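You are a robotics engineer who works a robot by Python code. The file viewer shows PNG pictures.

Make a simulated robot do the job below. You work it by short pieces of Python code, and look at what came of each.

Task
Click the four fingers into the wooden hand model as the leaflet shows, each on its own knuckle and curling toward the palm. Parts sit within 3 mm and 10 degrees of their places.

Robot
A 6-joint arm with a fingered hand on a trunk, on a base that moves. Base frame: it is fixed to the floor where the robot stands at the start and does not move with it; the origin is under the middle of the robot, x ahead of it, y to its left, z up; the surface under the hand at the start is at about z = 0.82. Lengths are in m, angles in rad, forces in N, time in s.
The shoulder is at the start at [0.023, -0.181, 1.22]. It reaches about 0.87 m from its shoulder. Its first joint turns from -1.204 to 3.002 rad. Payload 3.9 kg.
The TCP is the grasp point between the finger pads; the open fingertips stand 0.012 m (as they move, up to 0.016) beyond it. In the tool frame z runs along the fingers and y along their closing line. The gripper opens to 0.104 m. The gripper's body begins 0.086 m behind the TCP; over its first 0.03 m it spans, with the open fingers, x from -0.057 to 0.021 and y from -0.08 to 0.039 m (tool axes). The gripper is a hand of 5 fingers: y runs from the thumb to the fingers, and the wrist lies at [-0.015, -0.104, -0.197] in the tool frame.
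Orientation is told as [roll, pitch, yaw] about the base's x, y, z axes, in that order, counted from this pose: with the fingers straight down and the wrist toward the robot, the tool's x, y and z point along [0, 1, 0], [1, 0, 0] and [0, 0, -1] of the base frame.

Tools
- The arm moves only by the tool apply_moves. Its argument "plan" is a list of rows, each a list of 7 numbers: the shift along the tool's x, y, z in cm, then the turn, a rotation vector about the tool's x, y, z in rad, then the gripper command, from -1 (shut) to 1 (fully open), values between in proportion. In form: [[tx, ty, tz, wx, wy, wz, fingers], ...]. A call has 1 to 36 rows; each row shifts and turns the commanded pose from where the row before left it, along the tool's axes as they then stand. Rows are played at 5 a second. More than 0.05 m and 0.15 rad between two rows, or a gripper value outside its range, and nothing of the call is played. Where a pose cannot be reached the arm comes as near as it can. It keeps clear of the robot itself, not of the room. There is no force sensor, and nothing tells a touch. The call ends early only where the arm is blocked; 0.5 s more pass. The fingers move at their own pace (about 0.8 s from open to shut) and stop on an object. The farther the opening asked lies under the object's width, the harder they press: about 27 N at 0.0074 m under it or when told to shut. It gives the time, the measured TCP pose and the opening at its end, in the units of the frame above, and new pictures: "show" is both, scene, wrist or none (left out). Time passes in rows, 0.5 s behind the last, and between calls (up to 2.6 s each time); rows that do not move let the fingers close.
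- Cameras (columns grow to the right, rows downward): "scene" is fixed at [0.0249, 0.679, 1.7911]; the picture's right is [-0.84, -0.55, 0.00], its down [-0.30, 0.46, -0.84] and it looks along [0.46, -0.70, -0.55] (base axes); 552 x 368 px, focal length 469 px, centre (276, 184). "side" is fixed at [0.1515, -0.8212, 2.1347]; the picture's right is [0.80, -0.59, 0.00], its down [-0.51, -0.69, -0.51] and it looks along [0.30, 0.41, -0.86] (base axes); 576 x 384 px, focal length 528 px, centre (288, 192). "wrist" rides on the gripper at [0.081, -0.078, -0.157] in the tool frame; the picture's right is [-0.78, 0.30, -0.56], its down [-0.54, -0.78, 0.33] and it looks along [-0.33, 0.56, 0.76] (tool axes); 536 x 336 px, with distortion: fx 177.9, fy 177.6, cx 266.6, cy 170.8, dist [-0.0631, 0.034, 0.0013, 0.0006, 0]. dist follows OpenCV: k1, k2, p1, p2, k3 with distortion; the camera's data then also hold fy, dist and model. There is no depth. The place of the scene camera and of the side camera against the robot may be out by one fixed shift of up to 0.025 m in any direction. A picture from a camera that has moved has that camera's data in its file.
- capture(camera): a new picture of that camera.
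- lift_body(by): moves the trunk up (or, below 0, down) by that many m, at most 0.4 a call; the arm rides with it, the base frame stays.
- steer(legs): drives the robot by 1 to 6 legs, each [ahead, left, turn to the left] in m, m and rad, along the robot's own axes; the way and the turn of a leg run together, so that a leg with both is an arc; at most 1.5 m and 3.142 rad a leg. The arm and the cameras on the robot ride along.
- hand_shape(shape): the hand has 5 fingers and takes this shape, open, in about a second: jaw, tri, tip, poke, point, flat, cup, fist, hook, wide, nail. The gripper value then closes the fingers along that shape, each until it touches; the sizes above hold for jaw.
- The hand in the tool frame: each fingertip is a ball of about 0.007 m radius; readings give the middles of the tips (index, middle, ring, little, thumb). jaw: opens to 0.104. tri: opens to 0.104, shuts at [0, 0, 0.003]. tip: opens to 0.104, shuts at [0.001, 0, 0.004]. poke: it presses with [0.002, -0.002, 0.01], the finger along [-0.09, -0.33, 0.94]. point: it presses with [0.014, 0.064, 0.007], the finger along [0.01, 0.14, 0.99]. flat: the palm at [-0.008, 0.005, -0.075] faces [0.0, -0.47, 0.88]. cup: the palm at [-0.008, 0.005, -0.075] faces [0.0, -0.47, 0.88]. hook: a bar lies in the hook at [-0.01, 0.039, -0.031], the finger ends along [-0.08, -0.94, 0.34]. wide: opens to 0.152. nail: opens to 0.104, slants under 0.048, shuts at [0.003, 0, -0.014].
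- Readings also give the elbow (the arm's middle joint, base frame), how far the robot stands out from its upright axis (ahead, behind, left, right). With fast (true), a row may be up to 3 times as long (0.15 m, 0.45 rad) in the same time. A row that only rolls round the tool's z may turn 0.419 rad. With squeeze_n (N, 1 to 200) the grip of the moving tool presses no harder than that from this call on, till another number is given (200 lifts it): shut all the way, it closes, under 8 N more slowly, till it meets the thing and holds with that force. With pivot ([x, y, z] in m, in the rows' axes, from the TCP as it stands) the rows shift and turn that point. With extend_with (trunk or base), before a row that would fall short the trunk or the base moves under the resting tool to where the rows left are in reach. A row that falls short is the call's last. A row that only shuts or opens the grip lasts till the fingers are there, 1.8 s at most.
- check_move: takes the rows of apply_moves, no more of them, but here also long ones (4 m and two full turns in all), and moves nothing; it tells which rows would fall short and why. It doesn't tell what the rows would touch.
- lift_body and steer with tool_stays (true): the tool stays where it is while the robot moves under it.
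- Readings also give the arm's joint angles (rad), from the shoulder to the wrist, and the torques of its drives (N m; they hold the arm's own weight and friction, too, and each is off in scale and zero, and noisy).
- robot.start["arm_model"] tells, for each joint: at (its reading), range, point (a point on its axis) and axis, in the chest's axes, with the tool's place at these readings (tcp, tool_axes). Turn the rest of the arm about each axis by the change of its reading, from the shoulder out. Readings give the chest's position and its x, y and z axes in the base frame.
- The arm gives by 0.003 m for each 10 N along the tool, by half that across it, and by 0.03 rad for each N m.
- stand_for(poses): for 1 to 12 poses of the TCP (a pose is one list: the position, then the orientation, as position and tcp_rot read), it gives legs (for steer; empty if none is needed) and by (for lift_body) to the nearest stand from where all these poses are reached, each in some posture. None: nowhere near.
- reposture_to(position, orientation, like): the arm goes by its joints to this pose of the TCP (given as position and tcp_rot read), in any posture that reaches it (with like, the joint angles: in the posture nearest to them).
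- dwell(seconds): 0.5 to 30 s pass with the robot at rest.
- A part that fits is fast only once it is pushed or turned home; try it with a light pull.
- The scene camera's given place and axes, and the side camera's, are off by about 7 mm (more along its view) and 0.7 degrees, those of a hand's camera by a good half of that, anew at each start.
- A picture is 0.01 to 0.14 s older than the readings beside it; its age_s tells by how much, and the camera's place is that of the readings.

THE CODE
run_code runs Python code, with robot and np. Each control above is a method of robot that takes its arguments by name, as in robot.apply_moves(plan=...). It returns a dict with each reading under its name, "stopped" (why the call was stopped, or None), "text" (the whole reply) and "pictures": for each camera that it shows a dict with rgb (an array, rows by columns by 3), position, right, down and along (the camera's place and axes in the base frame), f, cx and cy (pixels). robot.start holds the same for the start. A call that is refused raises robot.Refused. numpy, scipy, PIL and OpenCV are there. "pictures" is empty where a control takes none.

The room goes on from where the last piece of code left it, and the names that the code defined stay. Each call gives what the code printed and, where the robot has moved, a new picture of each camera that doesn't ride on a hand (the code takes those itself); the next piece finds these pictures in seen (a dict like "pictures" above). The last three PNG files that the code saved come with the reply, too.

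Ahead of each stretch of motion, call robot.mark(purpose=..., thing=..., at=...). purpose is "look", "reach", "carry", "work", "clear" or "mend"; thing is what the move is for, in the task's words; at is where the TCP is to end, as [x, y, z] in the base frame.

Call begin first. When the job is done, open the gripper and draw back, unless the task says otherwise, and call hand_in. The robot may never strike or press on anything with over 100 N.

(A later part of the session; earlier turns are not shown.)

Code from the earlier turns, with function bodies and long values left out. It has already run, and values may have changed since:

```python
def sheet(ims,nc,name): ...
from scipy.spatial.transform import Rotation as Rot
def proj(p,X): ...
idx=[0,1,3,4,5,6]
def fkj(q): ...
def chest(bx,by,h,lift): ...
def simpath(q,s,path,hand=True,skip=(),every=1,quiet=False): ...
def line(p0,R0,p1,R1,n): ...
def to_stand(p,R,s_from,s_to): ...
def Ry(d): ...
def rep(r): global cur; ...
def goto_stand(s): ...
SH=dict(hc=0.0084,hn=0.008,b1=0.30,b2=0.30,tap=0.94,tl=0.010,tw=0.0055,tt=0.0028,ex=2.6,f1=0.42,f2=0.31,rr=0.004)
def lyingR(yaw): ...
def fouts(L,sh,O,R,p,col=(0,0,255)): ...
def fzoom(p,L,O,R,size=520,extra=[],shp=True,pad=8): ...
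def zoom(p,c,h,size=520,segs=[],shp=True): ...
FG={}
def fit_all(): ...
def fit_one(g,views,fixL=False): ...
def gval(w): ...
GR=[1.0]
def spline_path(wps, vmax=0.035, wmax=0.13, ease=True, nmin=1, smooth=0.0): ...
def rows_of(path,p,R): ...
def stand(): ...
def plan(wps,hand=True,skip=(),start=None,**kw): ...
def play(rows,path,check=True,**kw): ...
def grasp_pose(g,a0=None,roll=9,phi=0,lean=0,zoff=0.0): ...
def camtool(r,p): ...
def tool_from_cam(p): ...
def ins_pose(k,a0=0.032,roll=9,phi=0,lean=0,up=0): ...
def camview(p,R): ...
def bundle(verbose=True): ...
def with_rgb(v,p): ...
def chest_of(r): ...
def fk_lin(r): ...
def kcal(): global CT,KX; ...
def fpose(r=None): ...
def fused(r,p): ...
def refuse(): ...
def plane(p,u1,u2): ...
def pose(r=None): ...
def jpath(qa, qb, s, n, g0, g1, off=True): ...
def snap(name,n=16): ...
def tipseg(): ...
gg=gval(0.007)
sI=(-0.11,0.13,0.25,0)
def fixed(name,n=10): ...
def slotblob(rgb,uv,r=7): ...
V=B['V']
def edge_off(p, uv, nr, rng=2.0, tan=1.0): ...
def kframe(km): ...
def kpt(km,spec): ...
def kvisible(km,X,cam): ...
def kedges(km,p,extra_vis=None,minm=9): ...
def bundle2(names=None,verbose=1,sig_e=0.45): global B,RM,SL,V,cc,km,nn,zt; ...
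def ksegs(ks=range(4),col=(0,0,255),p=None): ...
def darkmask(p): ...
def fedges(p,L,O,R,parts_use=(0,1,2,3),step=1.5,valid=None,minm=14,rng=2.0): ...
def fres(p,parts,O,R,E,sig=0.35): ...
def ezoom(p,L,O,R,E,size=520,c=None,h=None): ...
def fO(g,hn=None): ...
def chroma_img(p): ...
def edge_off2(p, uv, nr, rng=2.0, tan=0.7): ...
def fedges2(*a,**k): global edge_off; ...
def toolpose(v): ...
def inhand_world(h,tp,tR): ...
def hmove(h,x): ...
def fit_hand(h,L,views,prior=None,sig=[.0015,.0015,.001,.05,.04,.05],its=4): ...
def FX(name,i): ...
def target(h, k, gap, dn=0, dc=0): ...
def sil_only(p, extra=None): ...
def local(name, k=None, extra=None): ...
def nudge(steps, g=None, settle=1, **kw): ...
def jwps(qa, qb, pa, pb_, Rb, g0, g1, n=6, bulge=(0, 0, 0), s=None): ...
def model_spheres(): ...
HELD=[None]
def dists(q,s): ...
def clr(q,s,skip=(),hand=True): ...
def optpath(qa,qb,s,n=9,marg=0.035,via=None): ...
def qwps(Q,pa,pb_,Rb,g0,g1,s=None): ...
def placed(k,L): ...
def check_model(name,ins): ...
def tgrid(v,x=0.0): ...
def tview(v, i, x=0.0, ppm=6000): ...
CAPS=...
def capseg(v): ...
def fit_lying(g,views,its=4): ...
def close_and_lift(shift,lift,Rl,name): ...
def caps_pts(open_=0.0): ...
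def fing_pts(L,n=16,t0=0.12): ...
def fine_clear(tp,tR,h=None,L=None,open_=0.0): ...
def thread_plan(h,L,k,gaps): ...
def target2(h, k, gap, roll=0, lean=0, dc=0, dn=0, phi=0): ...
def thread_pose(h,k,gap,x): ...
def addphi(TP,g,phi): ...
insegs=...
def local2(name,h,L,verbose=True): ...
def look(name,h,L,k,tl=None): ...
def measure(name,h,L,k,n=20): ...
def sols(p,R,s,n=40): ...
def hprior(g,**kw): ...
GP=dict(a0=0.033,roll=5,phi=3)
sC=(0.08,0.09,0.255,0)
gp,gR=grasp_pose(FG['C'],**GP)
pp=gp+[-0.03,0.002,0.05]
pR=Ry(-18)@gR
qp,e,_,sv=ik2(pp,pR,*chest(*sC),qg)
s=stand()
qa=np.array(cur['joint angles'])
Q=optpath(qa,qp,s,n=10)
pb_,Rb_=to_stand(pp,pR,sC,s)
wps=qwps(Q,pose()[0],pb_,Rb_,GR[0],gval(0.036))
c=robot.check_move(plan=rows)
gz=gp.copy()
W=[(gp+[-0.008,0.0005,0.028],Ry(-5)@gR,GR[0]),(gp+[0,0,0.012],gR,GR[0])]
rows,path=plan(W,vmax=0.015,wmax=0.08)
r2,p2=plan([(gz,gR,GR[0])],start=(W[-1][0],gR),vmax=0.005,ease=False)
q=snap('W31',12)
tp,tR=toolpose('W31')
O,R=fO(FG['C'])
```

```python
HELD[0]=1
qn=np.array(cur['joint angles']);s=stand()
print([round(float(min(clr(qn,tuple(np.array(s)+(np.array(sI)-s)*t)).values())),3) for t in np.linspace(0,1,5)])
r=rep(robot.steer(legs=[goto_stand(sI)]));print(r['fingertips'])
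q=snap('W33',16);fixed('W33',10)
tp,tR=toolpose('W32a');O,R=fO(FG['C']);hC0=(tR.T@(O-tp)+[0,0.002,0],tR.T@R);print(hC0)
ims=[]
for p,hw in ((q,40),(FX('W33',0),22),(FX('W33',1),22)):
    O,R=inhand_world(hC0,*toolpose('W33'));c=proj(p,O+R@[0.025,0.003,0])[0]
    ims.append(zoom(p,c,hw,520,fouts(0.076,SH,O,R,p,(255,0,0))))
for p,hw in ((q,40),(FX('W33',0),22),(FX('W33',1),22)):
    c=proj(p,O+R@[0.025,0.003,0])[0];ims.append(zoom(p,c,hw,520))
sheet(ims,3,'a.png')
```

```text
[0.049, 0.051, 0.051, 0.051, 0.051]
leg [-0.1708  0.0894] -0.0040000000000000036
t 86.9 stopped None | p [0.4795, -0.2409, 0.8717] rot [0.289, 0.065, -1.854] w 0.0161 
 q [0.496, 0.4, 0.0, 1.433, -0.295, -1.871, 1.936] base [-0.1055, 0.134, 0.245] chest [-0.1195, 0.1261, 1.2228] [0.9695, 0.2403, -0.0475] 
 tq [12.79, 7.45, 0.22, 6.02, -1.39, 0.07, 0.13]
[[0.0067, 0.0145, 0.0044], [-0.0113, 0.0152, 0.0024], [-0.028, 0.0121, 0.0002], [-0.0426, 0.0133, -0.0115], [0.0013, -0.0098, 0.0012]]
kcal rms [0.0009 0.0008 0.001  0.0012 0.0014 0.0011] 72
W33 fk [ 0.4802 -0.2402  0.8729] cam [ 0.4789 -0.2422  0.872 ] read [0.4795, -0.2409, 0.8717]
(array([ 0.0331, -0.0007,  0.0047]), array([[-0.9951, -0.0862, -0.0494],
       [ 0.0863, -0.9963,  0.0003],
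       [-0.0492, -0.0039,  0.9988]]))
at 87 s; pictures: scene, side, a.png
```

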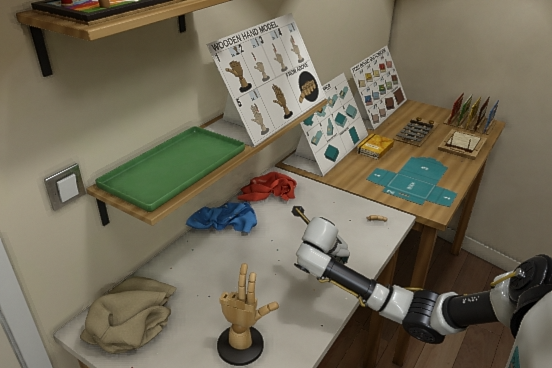

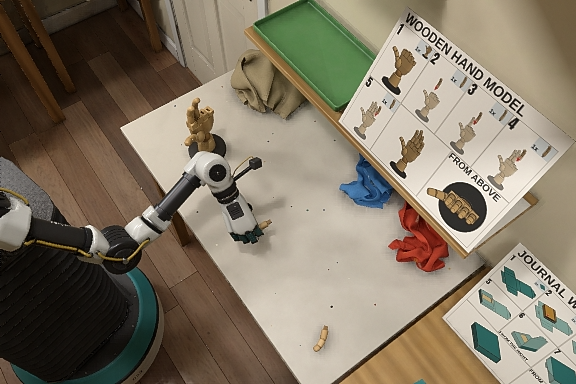

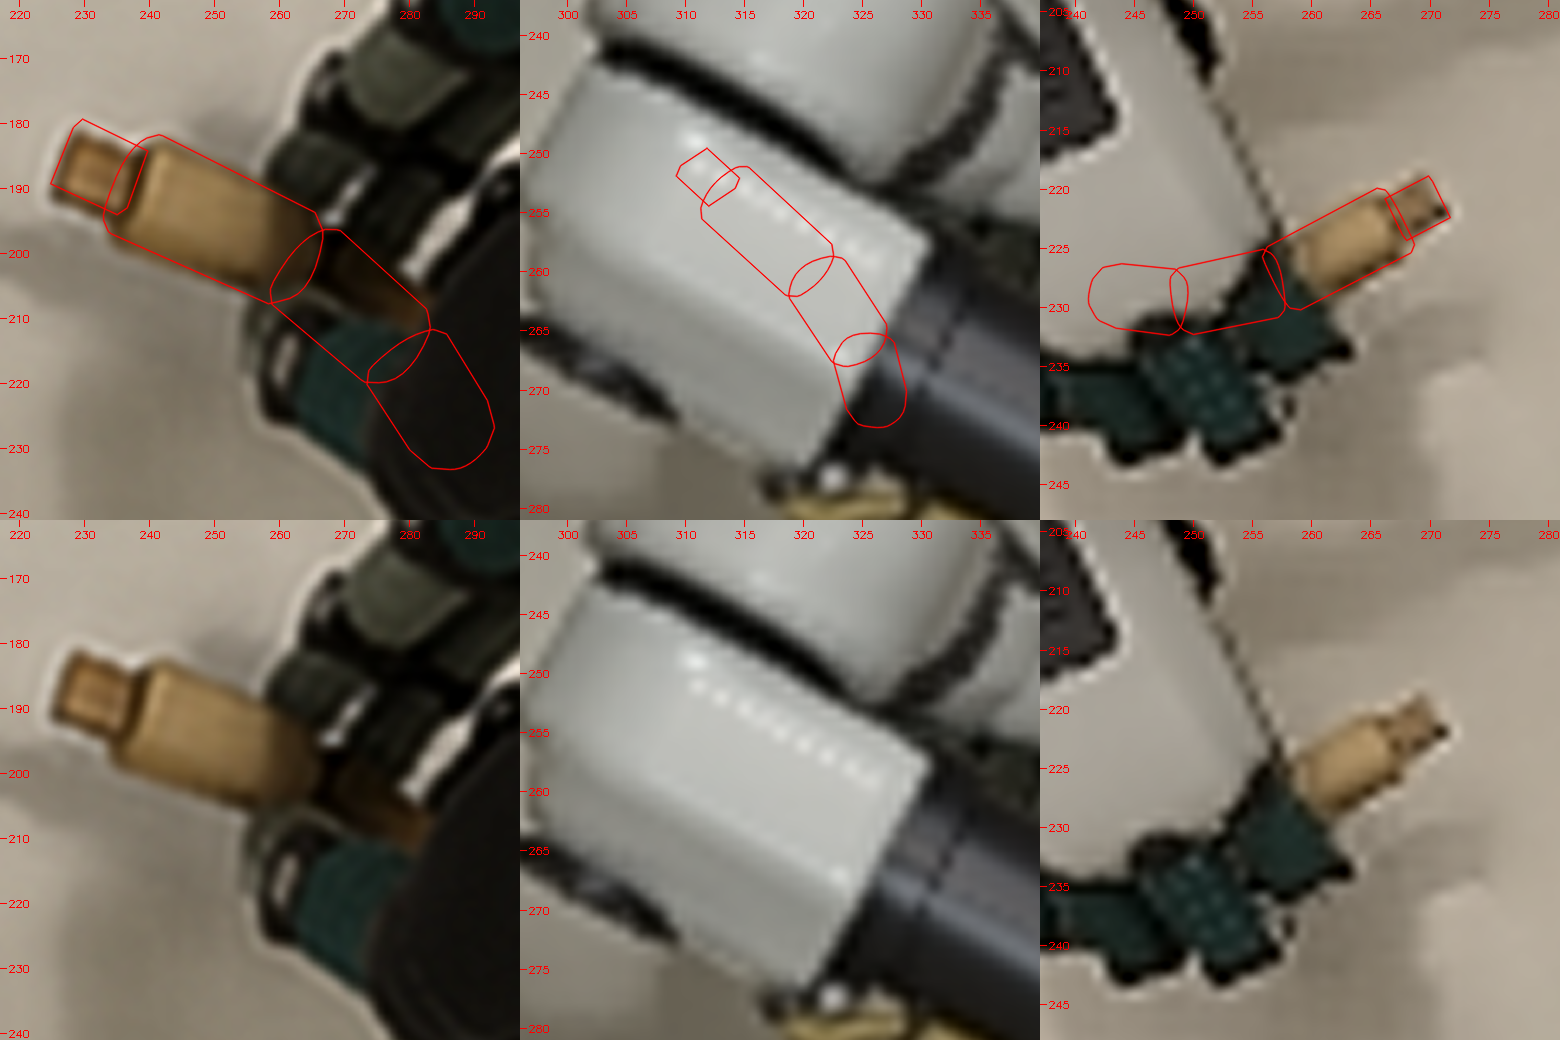

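```python
wv=lambda P:P[:,0]<254
VWC=[(V['W33'],toolpose('W33'),(0,1),wv),(V['W32b'],toolpose('W32b'),(0,1),lambda P:(P[:,0]<254)&(np.hypot(P[:,0]-244,P[:,1]-206)>5)),(FX('W33',1),toolpose('W33'),(0,1),lambda P:P[:,0]>262)]
hC,Es=fit_hand(hC0,0.076,VWC,sig=[.0015,.002,.001,.05,.03,.06])
CAPS0=globals().get('CAPS0') or {k:list(v) for k,v in CAPS.items()}
def set_caps(tips):
    for nm,t in zip(['index','middle','ring','little','thumb'],tips):
        c=np.array(CAPS0[nm],float);dy=t[1]-c[0,1];c[:,1]+=dy*np.array([1,0.85,0.5,0]);CAPS[nm]=[tuple(x) for x in c]
set_caps(cur['fingertips'])
for gap in (0,0.004,0.008,0.014):
  for roll in (-2,0,2,4,6):
    c=fine_clear(*target2(hC,2,gap,roll,0),hC,0.076);print(gap,roll,{str(a):round(float(v)*1e3,1) for a,v in c.items() if v<0.012})
ims=[]
for p,hw in ((V['W33'],30),(FX('W33',1),14)):
    O,R=inhand_world(hC,*toolpose('W33'));c=proj(p,O+R@[0.015,0.003,0])[0]
    ims.append(zoom(p,c,hw,650,fouts(0.076,SH,O,R,p,(255,0,0))))
sheet(ims,2,'a.png')
```

```text
dx [-0.0008  0.0016  0.0004  0.1899 -0.0516 -0.0593  0.4305] 
 sd [0.0001 0.0003 0.0007 0.0561 0.0251 0.0129 0.0668] cost 22.6/110 
 tenon tip [ 0.0421 -0.0029  0.0068] base [ 0.032  -0.0013  0.006 ] a [-0.9845  0.1572 -0.0773] n [-0.106  -0.1834  0.9773]
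0 -2 {'thumb': 6.9, 'index': 4.8, 'middle': 6.6, 'ring': 5.6, 'little': 2.1, 'held': 4.8}
0 0 {'thumb': 7.9, 'index': 3.8, 'middle': 5.4, 'ring': 3.7, 'little': 0.2, 'held': 4.8}
0 2 {'thumb': 8.9, 'index': 2.8, 'middle': 4.2, 'ring': 2.0, 'little': -1.8, 'held': 4.8}
0 4 {'thumb': 10.0, 'index': 1.7, 'middle': 2.8, 'ring': 0.1, 'little': -3.7, 'held': 4.8}
0 6 {'thumb': 11.0, 'index': 0.7, 'middle': 1.1, 'ring': -1.6, 'little': -5.6, 'held': 4.8}
0.004 -2 {'thumb': 6.8, 'index': 5.1, 'middle': 7.7, 'ring': 6.6, 'little': 4.2, 'held': 4.8}
0.004 0 {'thumb': 7.9, 'index': 3.9, 'middle': 6.3, 'ring': 4.8, 'little': 2.2, 'held': 4.8}
0.004 2 {'thumb': 9.1, 'index': 2.8, 'middle': 5.0, 'ring': 2.9, 'little': 0.1, 'held': 4.8}
0.004 4 {'thumb': 10.2, 'index': 1.6, 'middle': 3.7, 'ring': 1.0, 'little': -1.9, 'held': 4.9}
0.004 6 {'thumb': 11.4, 'index': 0.3, 'middle': 2.1, 'ring': -0.8, 'little': -3.7, 'held': 4.9}
0.008 -2 {'thumb': 6.9, 'index': 5.0, 'middle': 8.7, 'ring': 7.6, 'little': 6.5, 'held': 4.8}
0.008 0 {'thumb': 8.1, 'index': 3.9, 'middle': 7.4, 'ring': 5.8, 'little': 4.3, 'held': 4.8}
0.008 2 {'thumb': 9.2, 'index': 2.9, 'middle': 5.9, 'ring': 4.0, 'little': 2.2, 'held': 4.8}
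0.008 4 {'thumb': 10.3, 'index': 1.7, 'middle': 4.6, 'ring': 2.3, 'little': -0.1, 'held': 4.8}
0.008 6 {'thumb': 11.4, 'index': 0.4, 'middle': 3.1, 'ring': 0.2, 'little': -2.0, 'held': 4.9}
0.014 -2 {'thumb': 5.3, 'index': 5.1, 'middle': 10.2, 'ring': 9.4, 'little': 9.8, 'held': 4.8}
0.014 0 {'thumb': 6.7, 'index': 4.0, 'middle': 8.8, 'ring': 7.7, 'little': 7.6, 'held': 4.8}
0.014 2 {'thumb': 8.0, 'index': 2.9, 'middle': 7.4, 'ring': 5.9, 'little': 5.3, 'held': 4.8}
0.014 4 {'thumb': 9.4, 'index': 1.7, 'middle': 6.0, 'ring': 4.2, 'little': 3.0, 'held': 4.8}
0.014 6 {'thumb': 10.8, 'index': 0.6, 'middle': 4.6, 'ring': 2.7, 'little': 0.9, 'held': 4.9}
at 87 s; pictures: a.png
```

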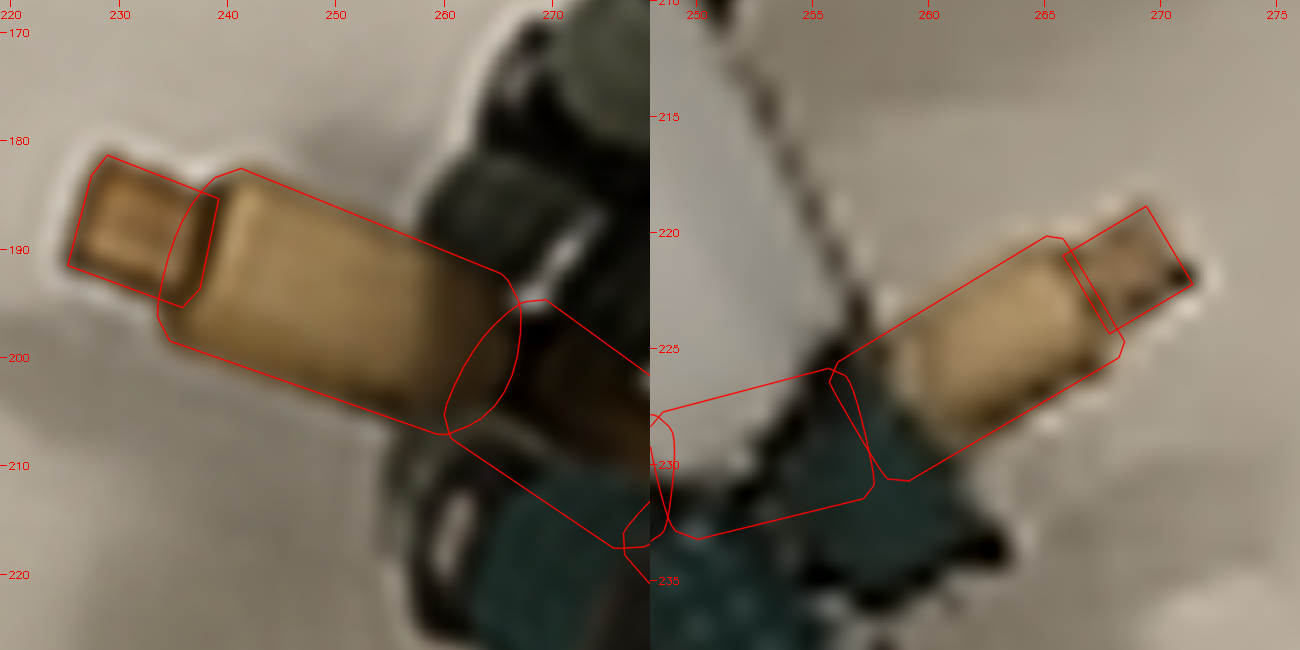

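```python
hC1=hC
hC,Es=fit_hand(hC0,0.076,VWC,sig=[.0015,.002,.001,.015,.02,.06])
for gap in (0,0.014):
  for roll in (0,2,4):
    c=fine_clear(*target2(hC,2,gap,roll,0),hC,0.076);print(gap,roll,{str(a):round(float(v)*1e3,1) for a,v in c.items() if v<0.012})
HOV=dict(roll=2,lean=0)
gaps=np.array([0.014,0.024,0.036,0.05,0.065,0.08,0.095,0.11])
TP=addphi(thread_plan(hC,0.076,2,gaps),gaps,12)
for g_,pr in zip(gaps,TP):
    print(g_,pr[0].round(3),round(min(fine_clear(*pr,hC,0.076).values())*1e3,1),round(min(fine_clear(*pr,hC1,0.076).values())*1e3,1))
s=stand();qI=np.array([0.18,0.45,0,2.05,1.35,-0.6,-2.1])
qT,_=simpath(qI,s,[target2(hC,2,0)]+TP)
```

```text
dx [-0.0008  0.0015  0.0004  0.0114 -0.0285 -0.0689  0.5181] 
 sd [0.0002 0.0003 0.0007 0.0206 0.0243 0.0112 0.0795] cost 27.6/106 
 tenon tip [ 0.0421 -0.0029  0.0067] base [ 0.032  -0.0013  0.0059] a [-0.9849  0.1553 -0.076 ] n [-0.078  -0.0067  0.9969]
0 0 {'thumb': 4.5, 'index': 7.0, 'middle': 8.2, 'ring': 6.0, 'little': 1.9, 'held': 4.8}
0 2 {'thumb': 5.6, 'index': 6.1, 'middle': 7.1, 'ring': 4.5, 'little': -0.0, 'held': 4.8}
0 4 {'thumb': 6.7, 'index': 5.2, 'middle': 6.0, 'ring': 2.9, 'little': -1.9, 'held': 4.8}
0.014 0 {'thumb': 3.1, 'index': 7.2, 'middle': 11.2, 'ring': 9.3, 'little': 9.5, 'held': 4.8}
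0.014 2 {'thumb': 4.6, 'index': 6.2, 'middle': 9.9, 'ring': 7.8, 'little': 7.2, 'held': 4.8}
0.014 4 {'thumb': 6.1, 'index': 5.1, 'middle': 8.7, 'ring': 6.3, 'little': 4.9, 'held': 4.8}
gap 14 [0. 0.] [0. 0. 0.] {'thumb': 4.6, 'index': 6.2, 'middle': 9.9, 'ring': 7.8, 'little': 7.2, 'held': 4.8}
gap 24 [3.5 3.6] [ 1.4 -0.9  0.5] {'thumb': 6.7, 'index': 7.7, 'middle': 11.9, 'ring': 11.8, 'little': 11.7, 'held': 8.9}
gap 36 [8.4 7.9] [ 3.1 -2.   1.1] {'thumb': 7.8, 'index': 7.6}
gap 50 [13.7 11.9] [ 4.5 -3.1  1.7] {'thumb': 7.3, 'index': 8.9}
gap 65 [17.9 15.1] [ 5.6 -4.   1.5] {}
gap 80 [21.4 17.7] [ 6.5 -4.7  1.1] {}
gap 95 [24.4 20. ] [ 7.3 -5.3  0.7] {}
gap 110 [27.2 22.2] [ 8.  -5.9  0.3] {}
0.014 [0.531 0.089 1.037] 4.6 3.7
0.024 [0.535 0.086 1.047] 6.7 6.7
0.036 [0.54  0.083 1.059] 7.6 7.6
0.05 [0.546 0.078 1.073] 7.1 7.1
0.065 [0.55  0.075 1.088] 13.8 13.8
0.08 [0.553 0.072 1.103] 22.1 22.2
0.095 [0.556 0.07  1.118] 27.4 27.4
0.11 [0.559 0.068 1.133] 36.6 36.6
0 [0.53  0.09  1.023] [ 0.26  0.38  1.98  1.23 -0.71 -2.03] e 0.0000 mg 0.53 sv 0.053 model -0.018
1 [0.531 0.089 1.037] [ 0.27  0.39  2.    1.24 -0.7  -1.98] e 0.0000 mg 0.52 sv 0.052 model -0.006
2 [0.535 0.086 1.047] [ 0.28  0.42  1.98  1.29 -0.68 -1.99] e 0.0000 mg 0.53 sv 0.050 model 0.004
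3 [0.54  0.083 1.059] [ 0.31  0.45  1.96  1.37 -0.65 -2.01] e 0.0000 mg 0.55 sv 0.047 model 0.01
4 [0.546 0.078 1.073] [ 0.34  0.47  1.96  1.38 -0.67 -1.94] e 0.0000 mg 0.55 sv 0.048 model 0.014
5 [0.55  0.075 1.088] [ 0.37  0.48  1.97  1.33 -0.69 -1.85] e 0.0000 mg 0.55 sv 0.050 model 0.016
6 [0.553 0.072 1.103] [ 0.41  0.49  1.97  1.27 -0.72 -1.74] e 0.0000 mg 0.54 sv 0.053 model 0.016
7 [0.556 0.07  1.118] [ 0.44  0.49  1.98  1.21 -0.76 -1.64] e 0.0000 mg 0.53 sv 0.056 model 0.018
8 [0.559 0.068 1.133] [ 0.49  0.49  1.99  1.16 -0.8  -1.55] e 0.0000 mg 0.53 sv 0.060 model 0.025
at 87 s; pictures: none, as the robot has not moved
```

```python
qT,_=simpath(qI,s,[target2(hC,2,0)]+TP[:7],quiet=True)
qa=np.array(cur['joint angles']);Q=optpath(qa,qT,s,n=12,marg=0.04,via=[0.1,0.2,0,0,0,0,0])
cp,cR=chest(*s)
for q in Q:
    a,b,J,_=fkj(q);print(q[idx].round(2),(cp+cR@a).round(3),'sv %.3f'%np.linalg.svd(J)[1][-1],{k:round(float(v),3) for k,v in clr(q,s).items() if v<0.06},round(min(fine_clear(cp+cR@a,cR@b,hC,0.076).values()),3))
wps=qwps(Q,pose()[0],*TP[6],gg,gg);rows,path=plan(wps,wmax=0.135)
print([round(float(min(fine_clear(p_,R_,hC,0.076).values())),3) for p_,R_,_ in path[-12:]])
print(robot.check_move(plan=rows)['text'][:300])
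```

```text
[ 0.5   0.4   1.43 -0.3  -1.87  1.94] [ 0.478 -0.236  0.876] sv 0.091 {'table': 0.051} 0.164
[ 0.51  0.43  1.51 -0.18 -1.8   1.64] [ 0.498 -0.213  0.894] sv 0.089 {} 0.171
[ 0.52  0.45  1.58 -0.06 -1.72  1.34] [ 0.515 -0.189  0.914] sv 0.087 {} 0.153
[ 0.53  0.47  1.64  0.06 -1.63  1.05] [ 0.53  -0.165  0.935] sv 0.085 {} 0.125
[ 0.53  0.49  1.69  0.18 -1.53  0.76] [ 0.543 -0.141  0.957] sv 0.084 {} 0.109
[ 0.54  0.5   1.74  0.3  -1.44  0.46] [ 0.554 -0.116  0.979] sv 0.084 {} 0.107
[ 0.54  0.51  1.79  0.43 -1.34  0.17] [ 0.563 -0.09   1.002] sv 0.083 {} 0.113
[ 0.54  0.52  1.83  0.56 -1.24 -0.13] [ 0.569 -0.065  1.024] sv 0.083 {} 0.105
[ 0.53  0.53  1.87  0.69 -1.14 -0.42] [ 0.574 -0.039  1.046] sv 0.081 {} 0.077
[ 0.52  0.53  1.9   0.81 -1.04 -0.72] [ 0.575 -0.012  1.067] sv 0.077 {'model': 0.049} 0.056
[ 0.5   0.53  1.93  0.94 -0.94 -1.03] [0.573 0.015 1.086] sv 0.071 {'model': 0.033} 0.039
[ 0.48  0.51  1.96  1.08 -0.85 -1.33] [0.567 0.043 1.102] sv 0.064 {'model': 0.026} 0.032
[ 0.44  0.49  1.98  1.21 -0.76 -1.64] [0.556 0.07  1.118] sv 0.056 {'model': 0.018} 0.027
30 rows [ 0.44  0.49  1.98  1.21 -0.76 -1.64] {'mg': 0.16, 'sv': 0.056, 'e': 0.0, 'table': 0.052, 'model': 0.018}
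[0.104, 0.091, 0.08, 0.069, 0.061, 0.053, 0.044, 0.037, 0.032, 0.031, 0.027, 0.027]
every row is in reach
fingertips at the last pose, as now bent (base frame): [[0.554, 0.085, 1.115], [0.557, 0.08, 1.131], [0.558, 0.072, 1.147], [0.55, 0.066, 1.163], [0.558, 0.06, 1.113]]
at 87 s; pictures: scene, side
```

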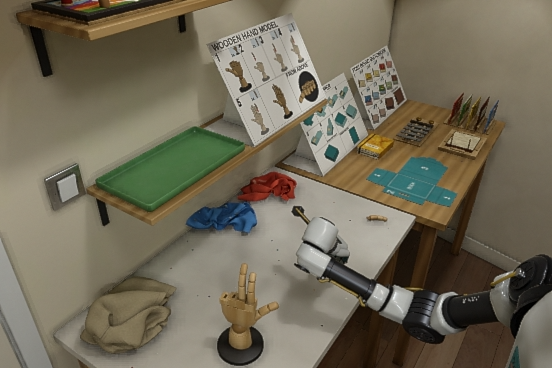

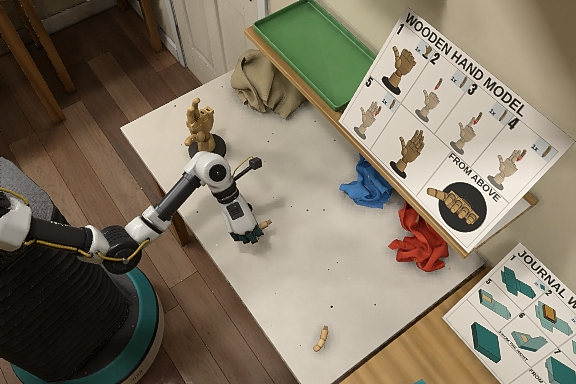

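```python
robot.mark(purpose='carry',thing='ring finger',at=[float(v) for v in target(hC,2,0)[0]])
r=play(rows,path,check=False)
snap('W34',20);fixed('W34',12);local2('W34',hC,0.076)
ims=[];O,R=inhand_world(hC,*toolpose('W34'))
for p,hw in ((V['W34'],60),(FX('W34',0),26),(FX('W34',1),20)):
    c=proj(p,O+R@[0.025,0.003,0])[0]
    ims.append(zoom(p,c,hw,520,fouts(0.076,SH,O,R,p,(255,0,0))+insegs(p)+ksegs(p=p)))
for p,hw in ((V['W34'],60),(FX('W34',0),26),(FX('W34',1),20)):
    c=proj(p,O+R@[0.025,0.003,0])[0];ims.append(zoom(p,c,hw,520))
sheet(ims,3,'a.png')
```

```text
t 94.0 stopped None | p [0.5552, 0.0707, 1.1176] rot [-1.422, -0.324, 1.806] w 0.0153 
 q [0.443, 0.457, 0.0, 2.002, 1.175, -0.775, -1.625] base [-0.1054, 0.1339, 0.245] chest [-0.1198, 0.1265, 1.2228] [0.9696, 0.2403, -0.0473] 
 tq [11.7, 5.52, 0.18, 6.06, -0.3, 1.16, 0.19]
 err mm [-0.7  2.  -0.3] deg [ 0.3  -0.03 -0.06]
 tips [[0.0061, 0.0138, 0.0032], [-0.0112, 0.0144, 0.0024], [-0.0269, 0.0108, 0.0009], [-0.0426, 0.0133, -0.0115], [0.0011, -0.0116, 0.0011]]
kcal rms [0.0009 0.0009 0.001  0.0012 0.0014 0.0012] 74
W34 fk [0.5553 0.0718 1.1174] cam [0.5536 0.0697 1.1182] read [0.5552, 0.0707, 1.1176]
local 8 [53, 46] [-0.0007  0.0002  0.0003  0.0002  0.0001 -0.      0.4564] cost 43.5
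at 94 s; pictures: scene, side, a.png
```

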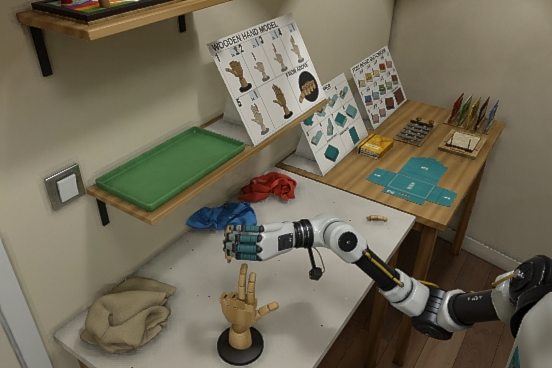

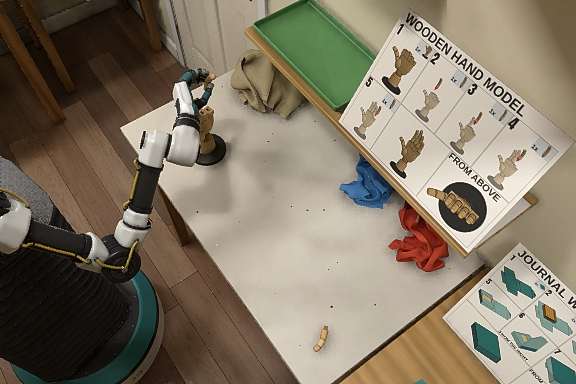

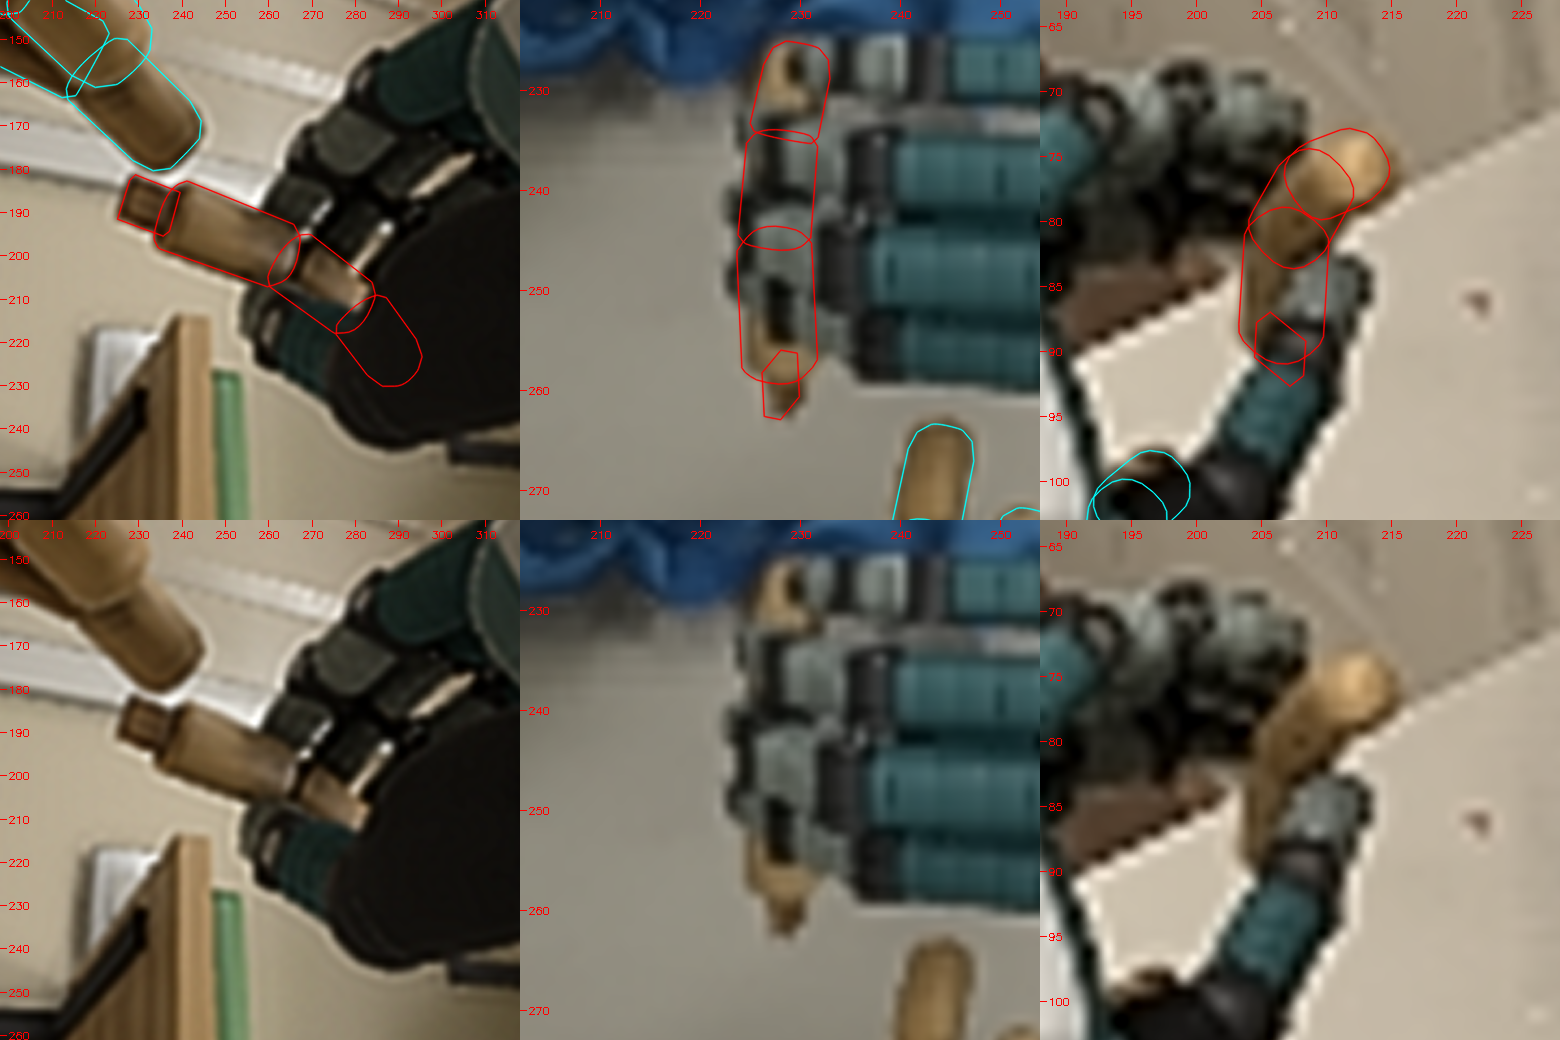

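```python
t34=toolpose('W34');print(t34[0])
vS=lambda P:((P[:,1]>254)&(P[:,0]<230.5))|(P[:,1]>257)|((P[:,1]<231.5)&(P[:,0]<228))
vD=lambda P:((P[:,0]>209)&(P[:,1]<81))|((P[:,0]<205)&(P[:,1]>83.5)&(P[:,1]<88.5))
VWC2=VWC+[(V['W34'],t34,(0,1),wv),(FX('W34',0),t34,(0,1,3),vS),(FX('W34',1),t34,(1,2,3),vD)]
hC,Es=fit_hand(hC0,0.076,VWC2,sig=[.0015,.002,.001,.05,.03,.06])
hCb,_=fit_hand(hC0,0.076,VWC2[3:],sig=[.0015,.002,.001,.05,.03,.06])
ims=[];O,R=inhand_world(hC,*t34)
for p,hw in ((V['W34'],35),(FX('W34',0),22),(FX('W34',1),14)):
    c=proj(p,O+R@[0.025,0.003,0])[0]
    ims.append(zoom(p,c,hw,520,fouts(0.076,SH,O,R,p,(255,0,0))))
sheet(ims,3,'a.png')
```

```text
[0.5555 0.0713 1.1172]
dx [-0.0006  0.0008  0.0003  0.0109 -0.0033 -0.0597  0.3183] 
 sd [0.0001 0.0001 0.0002 0.0087 0.006  0.0049 0.0659] cost 71.7/193 
 tenon tip [ 0.0425 -0.0032  0.0057] base [ 0.0323 -0.0017  0.0051] a [-0.988   0.1461 -0.0512] n [-0.0528 -0.0075  0.9986]
dx [-0.0006  0.0002  0.0003  0.0053  0.0032 -0.0477  0.1089] 
 sd [0.0002 0.0001 0.0003 0.0357 0.0063 0.0052 0.106 ] cost 27.9/97 
 tenon tip [ 0.0425 -0.0033  0.0054] base [ 0.0323 -0.0019  0.0049] a [-0.99    0.1338 -0.0454] n [-0.0462 -0.0027  0.9989]
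at 94 s; pictures: a.png
```

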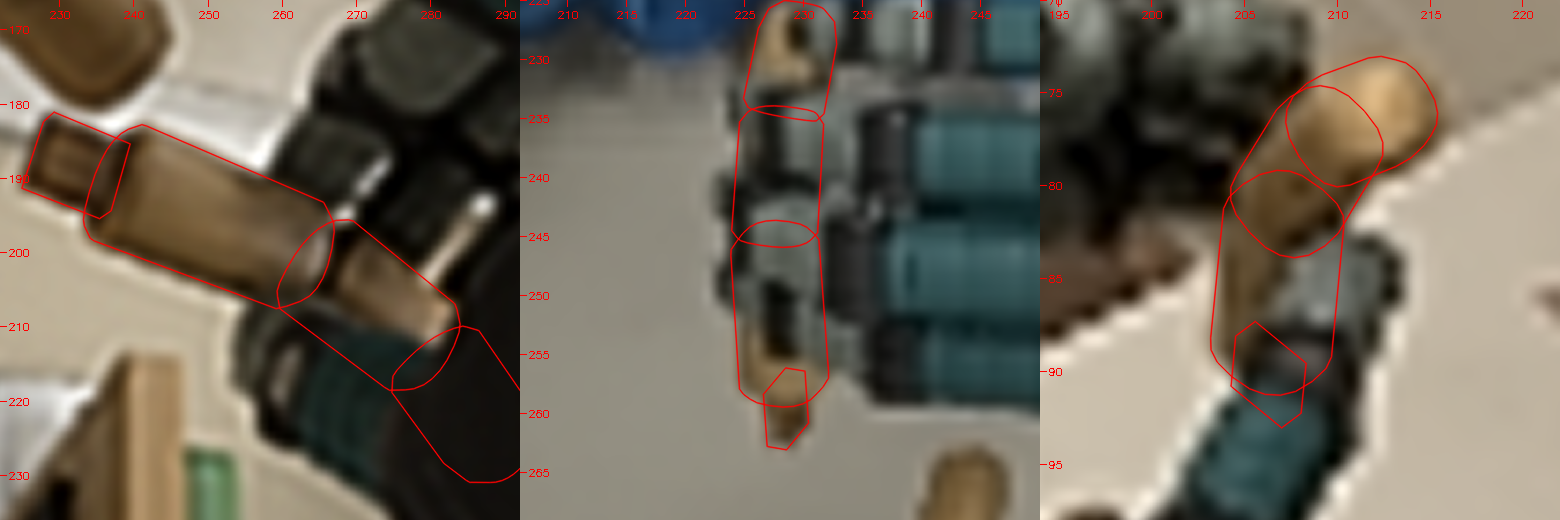

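```python
hC=((hC[0]+hCb[0])/2,Rot.from_matrix([hC[1],hCb[1]]).mean().as_matrix())
set_caps([[0.0061, 0.014, 0.0032], [-0.0112, 0.0146, 0.0024], [-0.0269, 0.0112, 0.0009], [-0.0426, 0.0133, -0.0115], [0.0011, -0.0108, 0.0011]])
for gap in (0,0.005,0.010,0.014):
  for roll in (0,1.5,3):
    c=fine_clear(*target2(hC,2,gap,roll,0),hC,0.076);print(gap,roll,{str(a):round(float(v)*1e3,1) for a,v in c.items() if v<0.008})
HOV=dict(roll=2.5,lean=0)
gaps=np.array([0.014,0.024,0.036,0.05,0.065,0.08,0.095])
TP=addphi(thread_plan(hC,0.076,2,gaps),gaps,9)
st=toolpose('W34')
rowsa,patha=plan([(p_,R_,gg) for p_,R_ in TP[5:1:-1]],start=st,vmax=0.012,wmax=0.06,ease=False)
rowsb,pathb=plan([(*TP[1],gg),(*target2(hC,2,0.017,dn=0.0012,dc=0.0003,**HOV),gg)],start=TP[2],vmax=0.006,ease=False)
print([round(float(min(fine_clear(p_,R_,hC,0.076).values()))*1e3,1) for p_,R_,_ in patha+pathb])
```

```text
0 0 {'thumb': 4.4, 'index': 7.6, 'ring': 5.8, 'little': 2.5, 'held': 4.8}
0 1.5 {'thumb': 5.2, 'index': 6.8, 'middle': 7.6, 'ring': 4.7, 'little': 1.0, 'held': 4.8}
0 3 {'thumb': 6.0, 'index': 6.1, 'middle': 6.8, 'ring': 3.6, 'little': -0.5, 'held': 4.8}
0.005 0 {'thumb': 4.4, 'index': 7.6, 'ring': 6.9, 'little': 5.2, 'held': 4.8}
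0.005 1.5 {'thumb': 5.3, 'index': 6.9, 'ring': 5.7, 'little': 3.7, 'held': 4.8}
0.005 3 {'thumb': 6.2, 'index': 6.1, 'middle': 7.7, 'ring': 4.5, 'little': 2.1, 'held': 4.8}
0.01 0 {'thumb': 4.0, 'index': 7.8, 'held': 4.9}
0.01 1.5 {'thumb': 5.1, 'index': 7.0, 'ring': 7.0, 'little': 6.4, 'held': 4.9}
0.01 3 {'thumb': 6.2, 'index': 6.1, 'ring': 5.7, 'little': 4.7, 'held': 4.9}
0.014 0 {'thumb': 2.9, 'index': 7.7, 'held': 4.8}
0.014 1.5 {'thumb': 4.1, 'index': 6.9, 'ring': 8.0, 'held': 4.8}
0.014 3 {'thumb': 5.2, 'index': 6.2, 'ring': 6.9, 'little': 6.9, 'held': 4.8}
gap 14 [0. 0.] [0. 0. 0.] {'thumb': 4.8, 'index': 6.4, 'middle': 9.8, 'ring': 7.3, 'little': 7.5, 'held': 4.8}
gap 24 [3.5 3.5] [ 1.3 -0.8  0.5] {'thumb': 6.8, 'index': 7.9, 'middle': 11.8, 'ring': 11.2, 'little': 11.7, 'held': 8.9}
gap 36 [8.4 7.8] [ 2.8 -1.9  1.1] {'thumb': 7.9, 'index': 7.7}
gap 50 [13.8 11.7] [ 4.1 -2.9  1.6] {'thumb': 7.4, 'index': 8.9}
gap 65 [18.2 15. ] [ 5.2 -3.8  1.5] {}
gap 80 [22.1 17.7] [ 6.1 -4.6  1.2] {}
gap 95 [25.7 20.3] [ 6.9 -5.4  0.8] {}
6 rows [ 0.3   0.44  1.97  1.37 -0.64 -2.04] {'mg': 0.53, 'sv': 0.046, 'e': 0.0, 'model': 0.011}
4 rows [ 0.27  0.39  2.    1.24 -0.68 -2.01] {'mg': 0.52, 'sv': 0.047, 'e': 0.0001, 'model': -0.003, 'self': 0.054}
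[22.9, 20.5, 13.5, 8.4, 6.5, 7.7, 7.8, 7.5, 6.1, 4.7]
at 94 s; pictures: none, as the robot has not moved
```

```python
r=play(rowsa+rowsb+[[0,0,0,0,0,0,gg]],patha+pathb)
measure('W35',hC,0.076,2)
```

```text
check: every row is in reach
fingertips at the last pose, as now bent (base frame): [[0.53, 0.101, 1.036], [0.531, 0.098, 1.053], [0.531, 0.092, 1.068], [0.52, 0.088, 1.085], [0.535, 0.076, 1.036]]
t 96.7 stopped None | p [0.5318, 0.0872, 1.0403] rot [-1.52, -0.18, 1.822] w 0.0152 
 q [0.265, 0.372, 0.0, 2.009, 1.21, -0.702, -1.993] base [-0.1054, 0.1339, 0.245] chest [-0.1205, 0.1263, 1.2221] [0.9696, 0.2403, -0.047] 
 tq [10.92, 5.18, 0.07, 6.48, -0.15, 0.95, 0.25]
 err mm [-0.2 -2.2 -2.2] deg [-0.39  0.19 -0.09]
 tips [[0.0061, 0.0138, 0.0032], [-0.0112, 0.0144, 0.0024], [-0.0279, 0.0113, 0.0002], [-0.0426, 0.0133, -0.0115], [0.0004, -0.01, 0.0023]]
kcal rms [0.0009 0.0009 0.001  0.0013 0.0014 0.0012] 76
W35 fk [0.5316 0.0872 1.0379] cam [0.5312 0.0872 1.038 ] read [0.5318, 0.0872, 1.0403]
local 17 [14, 0] [ 0.0007  0.0006  0.0007 -0.0001 -0.0005 -0.      0.8328] cost 7.4
tenon tip rel slot (a,c,n) mm [5.8 2.6 0.6] shoulder [16.1  3.   0.6] tilt deg [-0.1 -0.2  2.2]
   by joints [4.6 2.6 0.3] room {'thumb': 6.6, 'index': 5.4, 'ring': 7.4, 'little': 7.4, 'held': 5.8}
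at 97 s; pictures: scene, side, a.png
```

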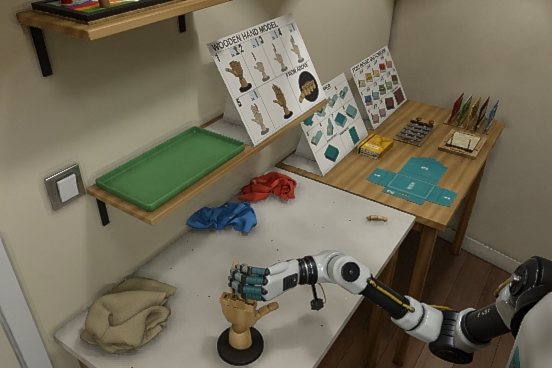

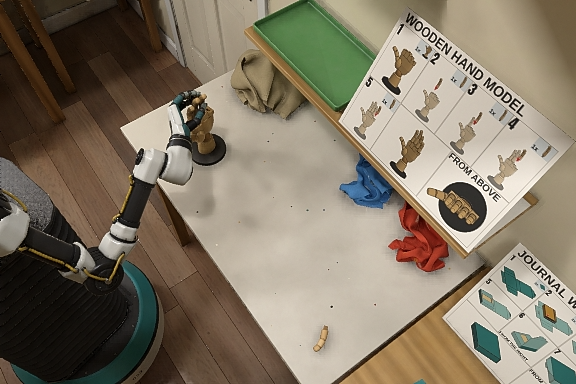

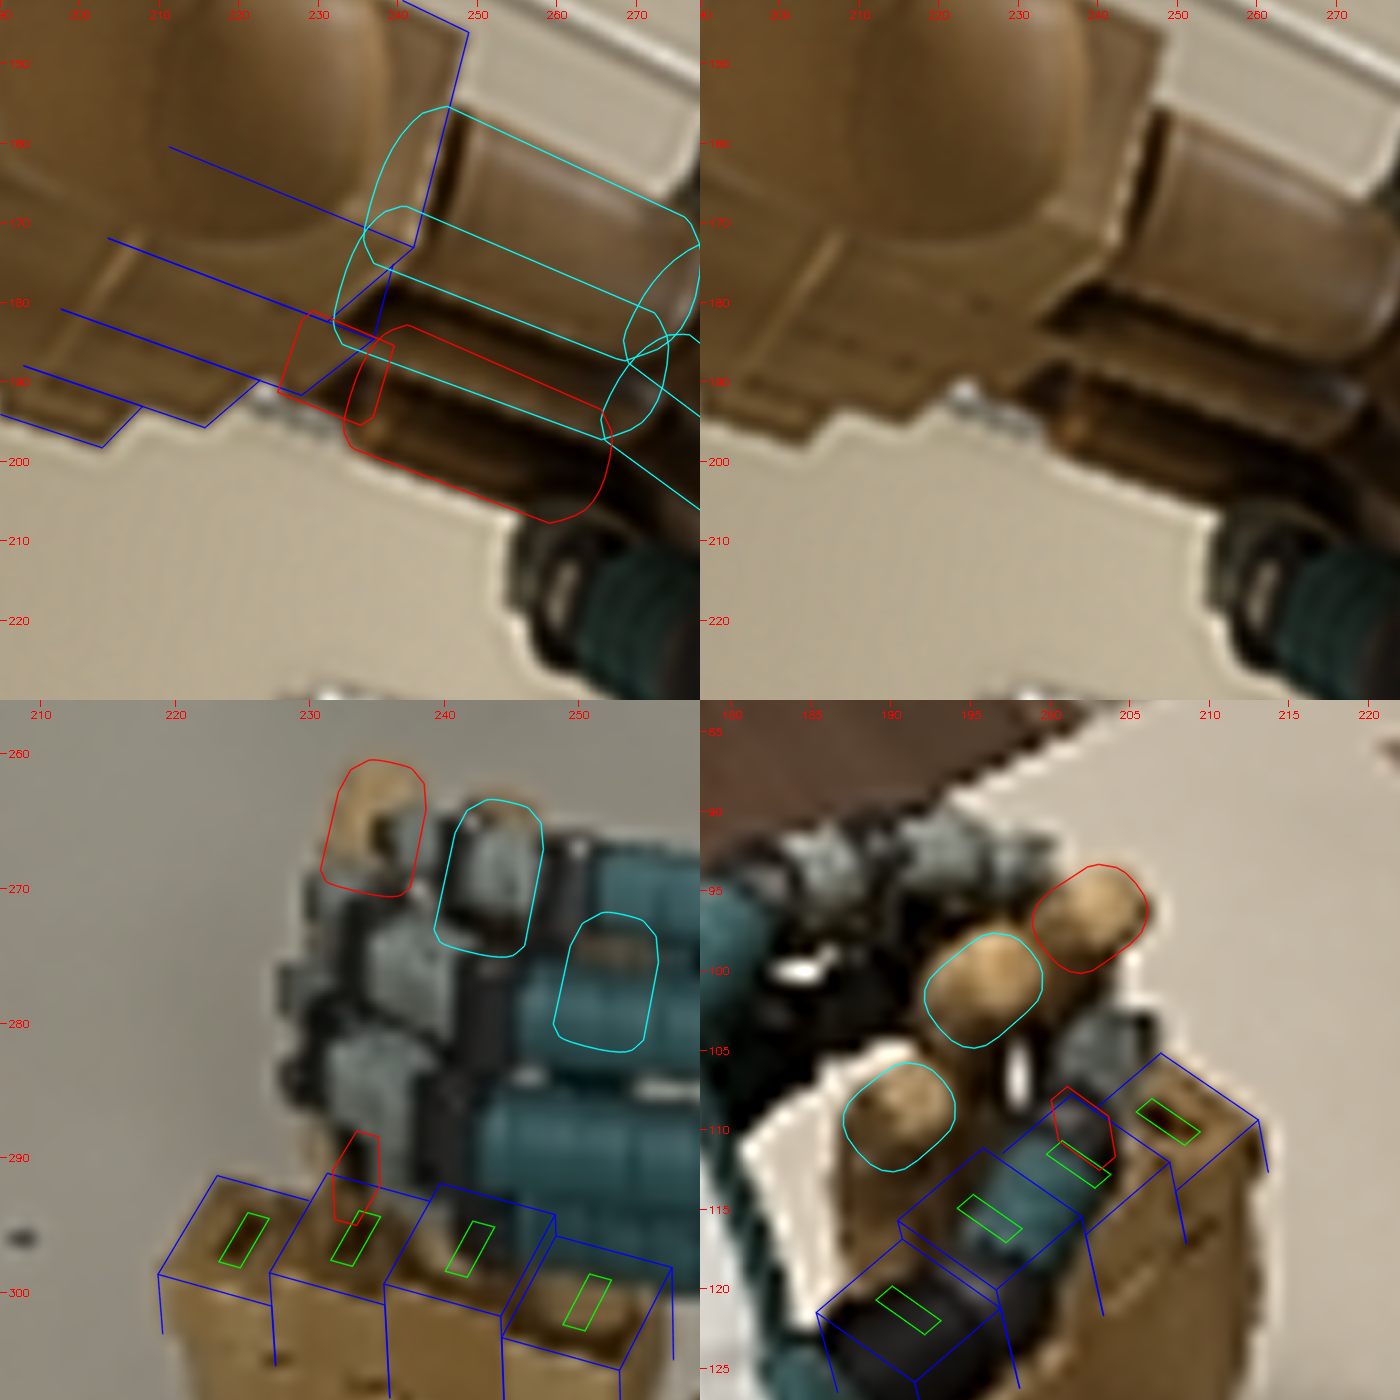

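```python
def step_to(name,tgt,n=2,settle=1):
    tp,tR=toolpose(name);path=[(p_,R_,gg) for p_,R_ in line(tp,tR,*tgt,n)]
    rows=rows_of(path,tp,tR)+[[0,0,0,0,0,0,gg]]*settle
    r=rep(robot.apply_moves(plan=rows));GR[0]=gg;print(r['fingertips']);return r
r=step_to('W35',target2(hC,2,0.0132,roll=1.8))
measure('W36',hC,0.076,2)
```

```text
t 97.5 stopped None | p [0.5311, 0.0896, 1.0366] rot [-1.52, -0.172, 1.829] w 0.0153 
 q [0.264, 0.368, 0.0, 2.005, 1.222, -0.707, -2.014] base [-0.1055, 0.1339, 0.245] chest [-0.1205, 0.1263, 1.2221] [0.9696, 0.2403, -0.047] 
 tq [10.19, 4.39, 0.13, 6.48, -0.08, 0.83, 0.19]
[[0.0061, 0.0138, 0.0032], [-0.0112, 0.0144, 0.0024], [-0.0281, 0.0124, 0.0009], [-0.0426, 0.0133, -0.0115], [0.0004, -0.01, 0.0023]]
kcal rms [0.0009 0.0009 0.001  0.0013 0.0014 0.0011] 78
W36 fk [0.5306 0.0897 1.0356] cam [0.5286 0.089  1.0358] read [0.5311, 0.0896, 1.0366]
local 17 [14, 0] [ 0.0003  0.0008  0.0005  0.     -0.0004 -0.0002  0.9545] cost 6.0
tenon tip rel slot (a,c,n) mm [3.1 0.6 0.1] shoulder [13.4  0.9  0.1] tilt deg [ 0.4 -0.1  1.8]
   by joints [2.3 0.2 0.1] room {'thumb': 5.2, 'index': 6.2, 'ring': 7.3, 'little': 7.5, 'held': 4.9}
at 98 s; pictures: scene, side, a.png
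```

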